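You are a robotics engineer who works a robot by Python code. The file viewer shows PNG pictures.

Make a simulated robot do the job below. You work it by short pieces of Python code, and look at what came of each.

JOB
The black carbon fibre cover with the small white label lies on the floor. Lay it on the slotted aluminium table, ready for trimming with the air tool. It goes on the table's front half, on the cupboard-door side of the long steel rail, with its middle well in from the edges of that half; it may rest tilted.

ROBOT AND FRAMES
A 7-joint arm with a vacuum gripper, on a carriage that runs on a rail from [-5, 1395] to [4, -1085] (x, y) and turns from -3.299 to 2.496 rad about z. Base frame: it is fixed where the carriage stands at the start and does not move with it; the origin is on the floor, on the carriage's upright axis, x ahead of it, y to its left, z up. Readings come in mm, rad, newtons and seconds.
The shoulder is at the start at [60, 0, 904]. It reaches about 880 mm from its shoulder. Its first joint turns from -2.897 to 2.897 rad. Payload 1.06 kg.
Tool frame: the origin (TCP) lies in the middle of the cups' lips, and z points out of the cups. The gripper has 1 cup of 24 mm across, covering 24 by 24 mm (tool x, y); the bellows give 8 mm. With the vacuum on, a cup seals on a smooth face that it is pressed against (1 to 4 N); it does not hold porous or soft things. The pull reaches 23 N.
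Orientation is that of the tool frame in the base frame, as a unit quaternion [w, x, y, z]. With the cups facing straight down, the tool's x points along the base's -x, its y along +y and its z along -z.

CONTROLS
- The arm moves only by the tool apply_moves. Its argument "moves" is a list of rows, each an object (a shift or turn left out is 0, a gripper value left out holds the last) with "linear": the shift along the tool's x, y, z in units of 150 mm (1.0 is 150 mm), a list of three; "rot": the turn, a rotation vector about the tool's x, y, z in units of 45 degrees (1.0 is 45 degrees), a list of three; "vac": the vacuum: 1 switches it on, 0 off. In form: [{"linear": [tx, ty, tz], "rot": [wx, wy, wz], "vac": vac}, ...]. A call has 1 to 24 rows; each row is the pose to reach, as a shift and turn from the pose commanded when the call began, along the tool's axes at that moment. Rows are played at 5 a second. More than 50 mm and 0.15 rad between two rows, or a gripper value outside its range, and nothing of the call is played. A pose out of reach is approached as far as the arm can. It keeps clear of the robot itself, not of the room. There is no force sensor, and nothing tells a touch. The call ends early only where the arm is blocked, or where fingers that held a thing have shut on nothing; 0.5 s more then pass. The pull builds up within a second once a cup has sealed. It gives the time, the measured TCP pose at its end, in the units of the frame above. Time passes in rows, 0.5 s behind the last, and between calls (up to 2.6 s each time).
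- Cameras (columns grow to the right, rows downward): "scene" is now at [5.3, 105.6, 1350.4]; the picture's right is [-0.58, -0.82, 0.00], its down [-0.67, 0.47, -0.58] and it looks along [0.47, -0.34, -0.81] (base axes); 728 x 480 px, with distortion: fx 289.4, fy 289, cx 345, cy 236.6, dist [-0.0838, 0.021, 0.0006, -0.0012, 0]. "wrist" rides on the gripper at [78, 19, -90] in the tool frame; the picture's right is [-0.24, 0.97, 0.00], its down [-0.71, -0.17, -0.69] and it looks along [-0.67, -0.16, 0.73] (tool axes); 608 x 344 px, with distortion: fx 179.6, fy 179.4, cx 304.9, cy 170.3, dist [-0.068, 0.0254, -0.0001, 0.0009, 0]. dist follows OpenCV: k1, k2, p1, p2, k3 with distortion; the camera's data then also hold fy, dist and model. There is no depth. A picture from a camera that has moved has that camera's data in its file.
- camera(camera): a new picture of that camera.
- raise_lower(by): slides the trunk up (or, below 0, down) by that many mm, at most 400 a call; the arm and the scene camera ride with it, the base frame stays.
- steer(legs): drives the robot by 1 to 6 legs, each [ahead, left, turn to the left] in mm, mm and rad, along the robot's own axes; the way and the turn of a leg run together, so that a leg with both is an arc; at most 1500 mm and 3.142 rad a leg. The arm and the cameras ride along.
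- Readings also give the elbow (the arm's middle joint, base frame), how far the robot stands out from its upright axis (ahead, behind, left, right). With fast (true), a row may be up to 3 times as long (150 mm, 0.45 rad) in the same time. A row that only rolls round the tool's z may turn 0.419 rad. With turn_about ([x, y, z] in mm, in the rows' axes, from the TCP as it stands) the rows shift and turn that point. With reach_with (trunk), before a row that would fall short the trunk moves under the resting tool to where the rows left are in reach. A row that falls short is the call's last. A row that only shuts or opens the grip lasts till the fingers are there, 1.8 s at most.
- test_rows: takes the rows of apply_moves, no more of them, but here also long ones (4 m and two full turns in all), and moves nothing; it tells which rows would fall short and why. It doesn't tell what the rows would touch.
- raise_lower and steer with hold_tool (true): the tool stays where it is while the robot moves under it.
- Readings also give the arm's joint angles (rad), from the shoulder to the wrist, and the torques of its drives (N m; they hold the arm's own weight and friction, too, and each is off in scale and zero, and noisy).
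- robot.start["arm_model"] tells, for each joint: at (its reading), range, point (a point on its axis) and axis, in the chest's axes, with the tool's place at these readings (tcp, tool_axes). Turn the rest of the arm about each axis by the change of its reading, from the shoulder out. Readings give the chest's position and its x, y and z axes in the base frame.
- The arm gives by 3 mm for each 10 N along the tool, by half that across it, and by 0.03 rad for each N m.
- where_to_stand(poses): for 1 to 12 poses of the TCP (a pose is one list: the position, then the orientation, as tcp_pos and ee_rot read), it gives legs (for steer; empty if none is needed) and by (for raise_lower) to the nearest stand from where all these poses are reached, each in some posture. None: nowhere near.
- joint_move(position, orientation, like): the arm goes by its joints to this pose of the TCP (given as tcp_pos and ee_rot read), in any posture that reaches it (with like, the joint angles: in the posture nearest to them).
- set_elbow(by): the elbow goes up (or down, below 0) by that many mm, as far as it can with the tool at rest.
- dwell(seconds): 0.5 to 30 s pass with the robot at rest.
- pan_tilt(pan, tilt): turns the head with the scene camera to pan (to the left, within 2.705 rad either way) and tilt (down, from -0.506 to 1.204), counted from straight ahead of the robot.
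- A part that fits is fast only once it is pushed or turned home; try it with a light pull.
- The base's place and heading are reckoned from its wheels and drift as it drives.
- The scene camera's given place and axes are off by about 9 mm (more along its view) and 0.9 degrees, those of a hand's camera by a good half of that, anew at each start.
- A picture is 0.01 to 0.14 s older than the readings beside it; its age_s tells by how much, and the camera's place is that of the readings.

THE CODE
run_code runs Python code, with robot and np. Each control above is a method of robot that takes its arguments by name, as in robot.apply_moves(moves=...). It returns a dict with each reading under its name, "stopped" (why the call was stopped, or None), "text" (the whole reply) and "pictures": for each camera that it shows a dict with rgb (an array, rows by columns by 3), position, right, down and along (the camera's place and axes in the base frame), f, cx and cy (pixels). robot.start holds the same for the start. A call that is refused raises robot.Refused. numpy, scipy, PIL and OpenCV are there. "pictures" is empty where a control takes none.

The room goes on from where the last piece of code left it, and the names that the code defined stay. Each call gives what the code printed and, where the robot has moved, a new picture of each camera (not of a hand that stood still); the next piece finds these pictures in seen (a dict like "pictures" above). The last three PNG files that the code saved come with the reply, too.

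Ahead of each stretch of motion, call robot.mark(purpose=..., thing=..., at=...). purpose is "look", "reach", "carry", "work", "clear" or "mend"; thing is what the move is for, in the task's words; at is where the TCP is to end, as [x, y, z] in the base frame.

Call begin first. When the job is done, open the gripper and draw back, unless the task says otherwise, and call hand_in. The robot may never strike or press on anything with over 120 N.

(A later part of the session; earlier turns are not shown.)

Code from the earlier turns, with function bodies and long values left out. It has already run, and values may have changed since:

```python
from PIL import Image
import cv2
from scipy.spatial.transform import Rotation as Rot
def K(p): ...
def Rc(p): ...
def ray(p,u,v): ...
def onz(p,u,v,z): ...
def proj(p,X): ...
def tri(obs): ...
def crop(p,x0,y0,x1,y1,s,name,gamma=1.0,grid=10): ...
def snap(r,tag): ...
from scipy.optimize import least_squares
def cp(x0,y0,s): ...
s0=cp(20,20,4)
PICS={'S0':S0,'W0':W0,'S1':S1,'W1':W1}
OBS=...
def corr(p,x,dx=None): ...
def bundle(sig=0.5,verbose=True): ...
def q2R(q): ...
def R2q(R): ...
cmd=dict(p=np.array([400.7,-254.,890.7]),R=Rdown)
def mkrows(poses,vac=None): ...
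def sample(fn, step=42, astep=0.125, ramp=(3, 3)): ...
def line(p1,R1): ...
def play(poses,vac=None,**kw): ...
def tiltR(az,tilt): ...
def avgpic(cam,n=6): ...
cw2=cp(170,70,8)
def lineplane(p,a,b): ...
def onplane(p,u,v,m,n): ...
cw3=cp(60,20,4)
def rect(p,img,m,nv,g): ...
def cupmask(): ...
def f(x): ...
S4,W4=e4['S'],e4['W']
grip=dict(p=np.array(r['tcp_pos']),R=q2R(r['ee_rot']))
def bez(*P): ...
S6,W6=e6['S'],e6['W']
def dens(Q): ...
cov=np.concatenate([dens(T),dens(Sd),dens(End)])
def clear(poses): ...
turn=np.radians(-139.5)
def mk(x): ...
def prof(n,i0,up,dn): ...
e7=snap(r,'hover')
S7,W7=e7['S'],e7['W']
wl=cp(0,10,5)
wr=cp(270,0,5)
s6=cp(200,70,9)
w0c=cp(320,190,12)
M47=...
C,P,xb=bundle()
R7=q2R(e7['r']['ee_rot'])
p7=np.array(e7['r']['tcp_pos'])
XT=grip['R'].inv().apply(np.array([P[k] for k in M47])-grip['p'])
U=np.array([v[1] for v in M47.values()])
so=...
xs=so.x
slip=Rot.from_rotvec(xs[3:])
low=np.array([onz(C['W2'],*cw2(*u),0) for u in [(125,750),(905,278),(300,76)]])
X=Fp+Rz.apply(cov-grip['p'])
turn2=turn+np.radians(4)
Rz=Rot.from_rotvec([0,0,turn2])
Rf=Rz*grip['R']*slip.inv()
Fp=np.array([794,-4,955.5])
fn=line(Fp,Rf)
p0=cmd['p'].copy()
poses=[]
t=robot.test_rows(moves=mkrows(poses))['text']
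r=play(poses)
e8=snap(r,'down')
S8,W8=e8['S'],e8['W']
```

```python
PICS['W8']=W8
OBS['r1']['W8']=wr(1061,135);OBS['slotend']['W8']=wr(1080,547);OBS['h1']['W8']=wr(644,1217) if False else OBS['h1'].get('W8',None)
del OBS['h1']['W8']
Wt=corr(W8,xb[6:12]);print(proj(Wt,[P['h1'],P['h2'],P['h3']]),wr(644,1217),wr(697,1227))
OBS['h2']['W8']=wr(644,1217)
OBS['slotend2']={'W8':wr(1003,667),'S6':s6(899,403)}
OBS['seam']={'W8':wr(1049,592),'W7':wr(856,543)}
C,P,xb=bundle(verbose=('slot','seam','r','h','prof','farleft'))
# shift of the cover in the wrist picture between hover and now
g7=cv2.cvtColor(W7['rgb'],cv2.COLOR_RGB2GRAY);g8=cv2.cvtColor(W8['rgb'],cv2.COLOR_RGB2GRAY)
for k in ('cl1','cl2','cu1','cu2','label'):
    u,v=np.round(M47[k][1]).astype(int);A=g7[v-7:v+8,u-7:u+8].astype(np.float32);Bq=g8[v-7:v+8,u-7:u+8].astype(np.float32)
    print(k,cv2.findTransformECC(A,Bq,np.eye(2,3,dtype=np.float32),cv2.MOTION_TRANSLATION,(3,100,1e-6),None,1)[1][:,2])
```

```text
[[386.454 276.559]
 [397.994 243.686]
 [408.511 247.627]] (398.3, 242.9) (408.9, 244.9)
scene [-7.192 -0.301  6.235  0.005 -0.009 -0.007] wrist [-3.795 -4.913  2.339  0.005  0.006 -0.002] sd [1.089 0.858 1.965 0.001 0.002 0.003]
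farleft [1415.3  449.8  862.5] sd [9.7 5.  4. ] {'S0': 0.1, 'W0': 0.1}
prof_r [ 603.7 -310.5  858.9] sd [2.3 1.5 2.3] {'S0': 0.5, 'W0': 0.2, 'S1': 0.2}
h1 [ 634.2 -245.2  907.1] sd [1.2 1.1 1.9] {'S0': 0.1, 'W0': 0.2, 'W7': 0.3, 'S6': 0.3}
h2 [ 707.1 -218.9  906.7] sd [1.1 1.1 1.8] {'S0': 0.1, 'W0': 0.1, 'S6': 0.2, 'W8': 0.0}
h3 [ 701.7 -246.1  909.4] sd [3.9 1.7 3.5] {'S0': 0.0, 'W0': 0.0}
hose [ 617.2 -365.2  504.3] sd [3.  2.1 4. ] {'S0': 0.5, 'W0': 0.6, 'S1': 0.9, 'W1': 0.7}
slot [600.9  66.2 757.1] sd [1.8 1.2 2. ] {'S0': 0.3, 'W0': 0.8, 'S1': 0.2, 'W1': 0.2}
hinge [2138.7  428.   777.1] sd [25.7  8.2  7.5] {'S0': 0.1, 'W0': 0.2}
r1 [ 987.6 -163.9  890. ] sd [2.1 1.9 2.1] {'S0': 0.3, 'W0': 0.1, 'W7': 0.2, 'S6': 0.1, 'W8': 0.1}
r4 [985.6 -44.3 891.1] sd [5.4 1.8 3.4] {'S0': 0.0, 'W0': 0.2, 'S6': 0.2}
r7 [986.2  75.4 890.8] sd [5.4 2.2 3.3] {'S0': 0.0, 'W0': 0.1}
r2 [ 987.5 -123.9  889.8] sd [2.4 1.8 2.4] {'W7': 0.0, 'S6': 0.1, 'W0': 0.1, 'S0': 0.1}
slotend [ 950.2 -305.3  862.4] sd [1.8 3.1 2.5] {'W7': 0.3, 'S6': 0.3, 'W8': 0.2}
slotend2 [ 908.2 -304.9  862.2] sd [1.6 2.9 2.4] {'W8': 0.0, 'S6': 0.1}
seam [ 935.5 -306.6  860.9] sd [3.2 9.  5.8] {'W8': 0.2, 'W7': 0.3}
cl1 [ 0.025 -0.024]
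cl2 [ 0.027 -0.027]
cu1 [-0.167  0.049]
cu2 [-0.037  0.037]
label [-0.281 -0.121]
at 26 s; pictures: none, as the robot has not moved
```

```python
robot.mark(purpose='carry',thing='black carbon fibre cover',at=[794,-4,952])
r=play([(Fp-[0,0,1.7],Rf),(Fp-[0,0,3],Rf)])
e9=snap(r,'seat');S9,W9=e9['S'],e9['W']
g9=cv2.cvtColor(W9['rgb'],cv2.COLOR_RGB2GRAY)
for k in ('cl1','cl2','cu1','cu2','label'):
    u,v=np.round(M47[k][1]).astype(int);A=g7[v-7:v+8,u-7:u+8].astype(np.float32);Bq=g9[v-7:v+8,u-7:u+8].astype(np.float32)
    try: print(k,cv2.findTransformECC(A,Bq,np.eye(2,3,dtype=np.float32),cv2.MOTION_TRANSLATION,(3,100,1e-6),None,1)[1][:,2])
    except Exception as ex: print(k,'no match')
```

```text
t: 26.4
tcp_pos: [792.8, -4.0, 951.4]
ee_rot: [0.136, 0.919, 0.325, 0.179]
joint angles: [-0.086, 1.016, -0.14, 0.712, -0.037, 0.988, 2.513]
joint torques: [2.17, -6.14, -1.94, 1.34, -0.1, -0.38, -0.18]
elbow: [362.0, 19.4, 1143.4]
joints allow a turn about the tool's z of: [0.524, -5.76]
trunk travel left (down, up): [-411.0, 179.0]
robot x, y, heading: [-1.1, -2.7, -0.006]
stands out: [839.0, 223.0, 1605.0, 1296.0]
chest position: [-0.2, -1.0, 1002.3]
chest axes: [[1.0, 0.0, -0.0001], [0.0, 1.0, 0.0], [0.0001, 0.0, 1.0]]
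head pan, tilt: [-0.616, 0.953]
stopped None err [-1.2  0.  -1.1] [-0.004 -0.001  0.   ]
cl1 no match
cl2 [-0.954  0.587]
cu1 no match
cu2 [-0.041  0.248]
label [-1.489 -0.898]
at 26 s; pictures: scene, wrist
```

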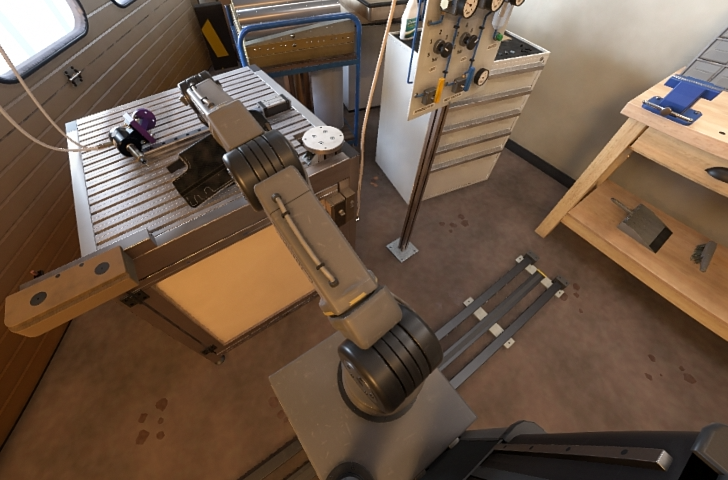

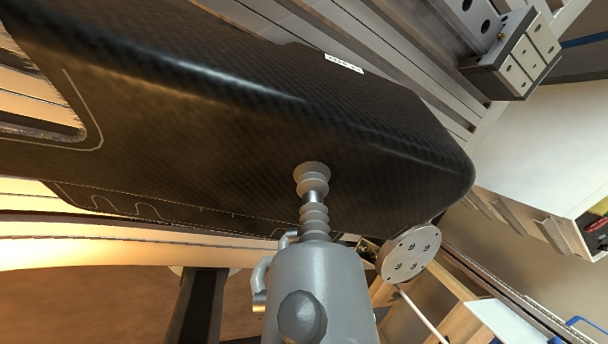

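```python
E=np.array([600,-100,1170.])
robot.mark(purpose='clear',thing='black carbon fibre cover',at=[600,-100,1170])
p0=cmd['p'].copy();bz=bez(p0,p0+Rf.apply([0,0,-150]),E)
poses=[(p0,Rf)]*4+sample(lambda u:(bz(u),Rf),ramp=(4,3))
t=robot.test_rows(moves=mkrows(poses,0))['text'];print(t);assert 'every row' in t
r=play(poses,vac=0)
e10=snap(r,'end');S10,W10=e10['S'],e10['W']
crop(S10,40,40,400,290,4,'a.png',0.7,20)
crop(W10,0,0,608,344,2,'b.png',0.7,20)
Sc=corr(S10,xb[:6]);X=np.array([792.8,-4,951.4])+Rz.apply(cov-grip['p']);print(X.min(0),X.max(0))
from PIL import ImageDraw
im=Image.open('a.png');d=ImageDraw.Draw(im)
for u,v in proj(Sc,X): x,y=(u-39.5)*4,(v-39.5)*4;d.ellipse([x-1,y-1,x+1,y+1],fill='lime')
im.save('a.png')
```

```text
every row is in reach
t: 30.3
tcp_pos: [600.3, -100.4, 1168.2]
ee_rot: [0.133, 0.92, 0.324, 0.178]
joint angles: [0.052, 0.244, -0.138, 1.346, -0.023, 1.108, 2.29]
joint torques: [0.13, -10.73, -1.15, -5.53, 0.02, -0.22, -0.05]
elbow: [172.8, -13.6, 1317.3]
joints allow a turn about the tool's z of: [0.698, -5.411]
trunk travel left (down, up): [-411.0, 179.0]
robot x, y, heading: [-1.1, -2.7, -0.006]
stands out: [647.0, 223.0, 1605.0, 1296.0]
chest position: [-0.2, -1.0, 1003.1]
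chest axes: [[1.0, 0.0, -0.0001], [0.0, 1.0, 0.0], [0.0001, 0.0, 1.0]]
head pan, tilt: [-0.616, 0.953]
stopped None err [ 0.3 -0.4 -1.8] [ 0.002  0.002 -0.002]
[ 679.625 -147.489  861.266] [896.609 179.161 994.058]
at 30 s; pictures: scene, wrist, b.png, a.png
```

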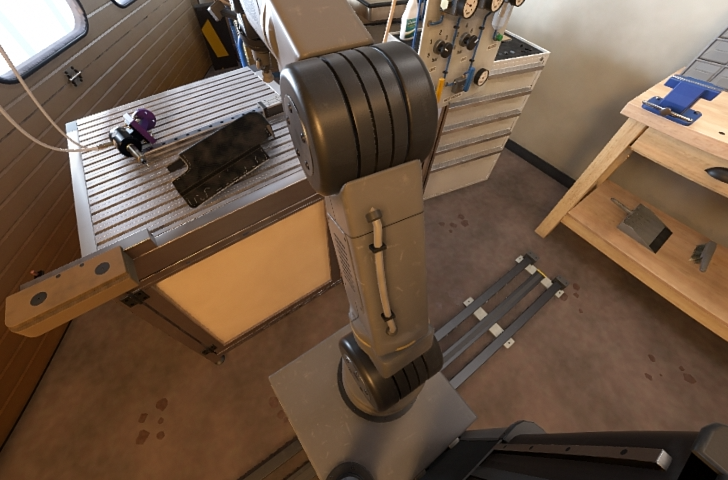

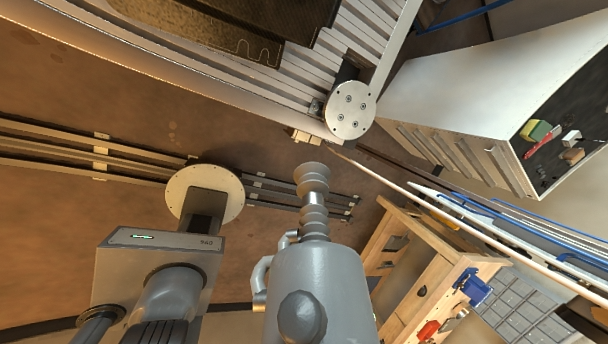

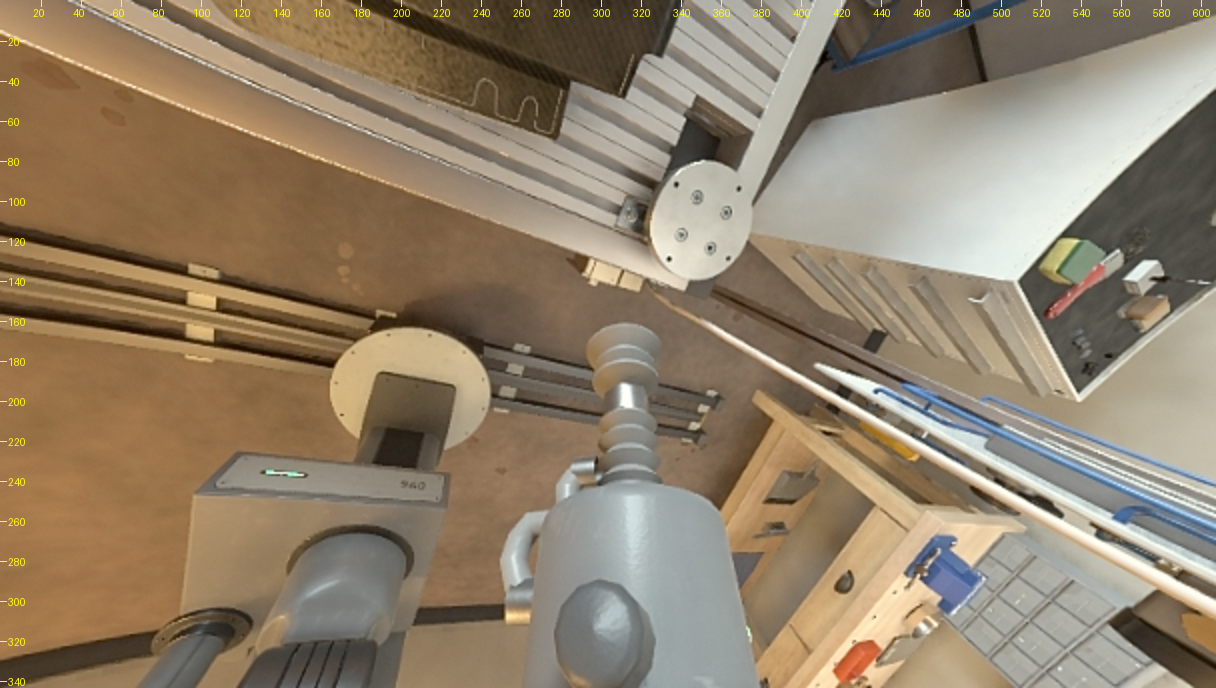

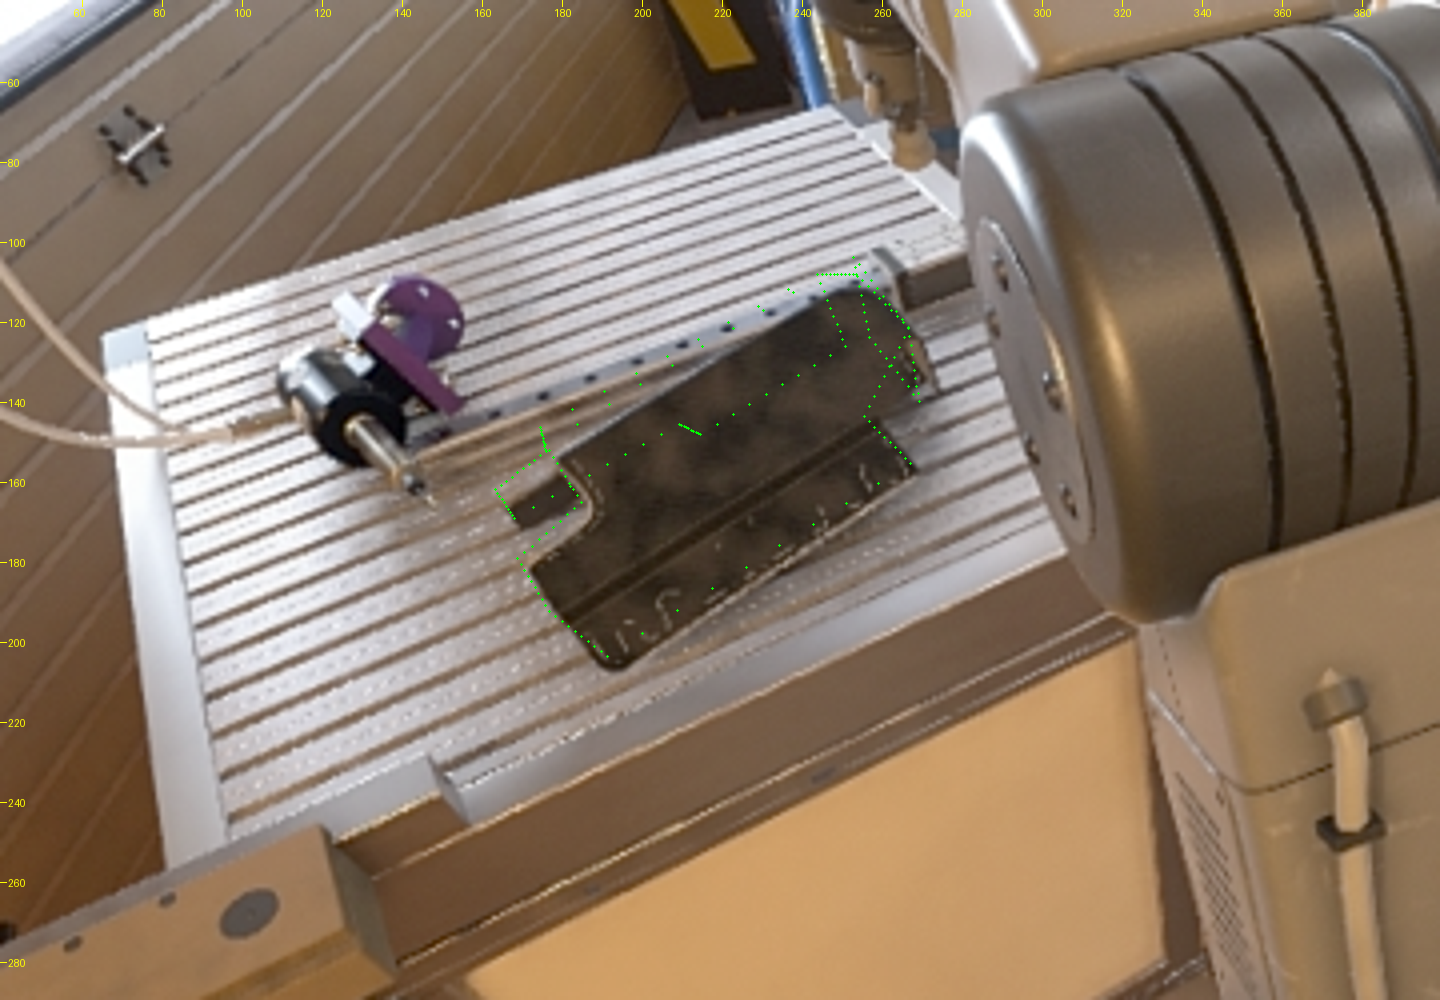

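Request:
hand_in()

```text
Handed in.
```

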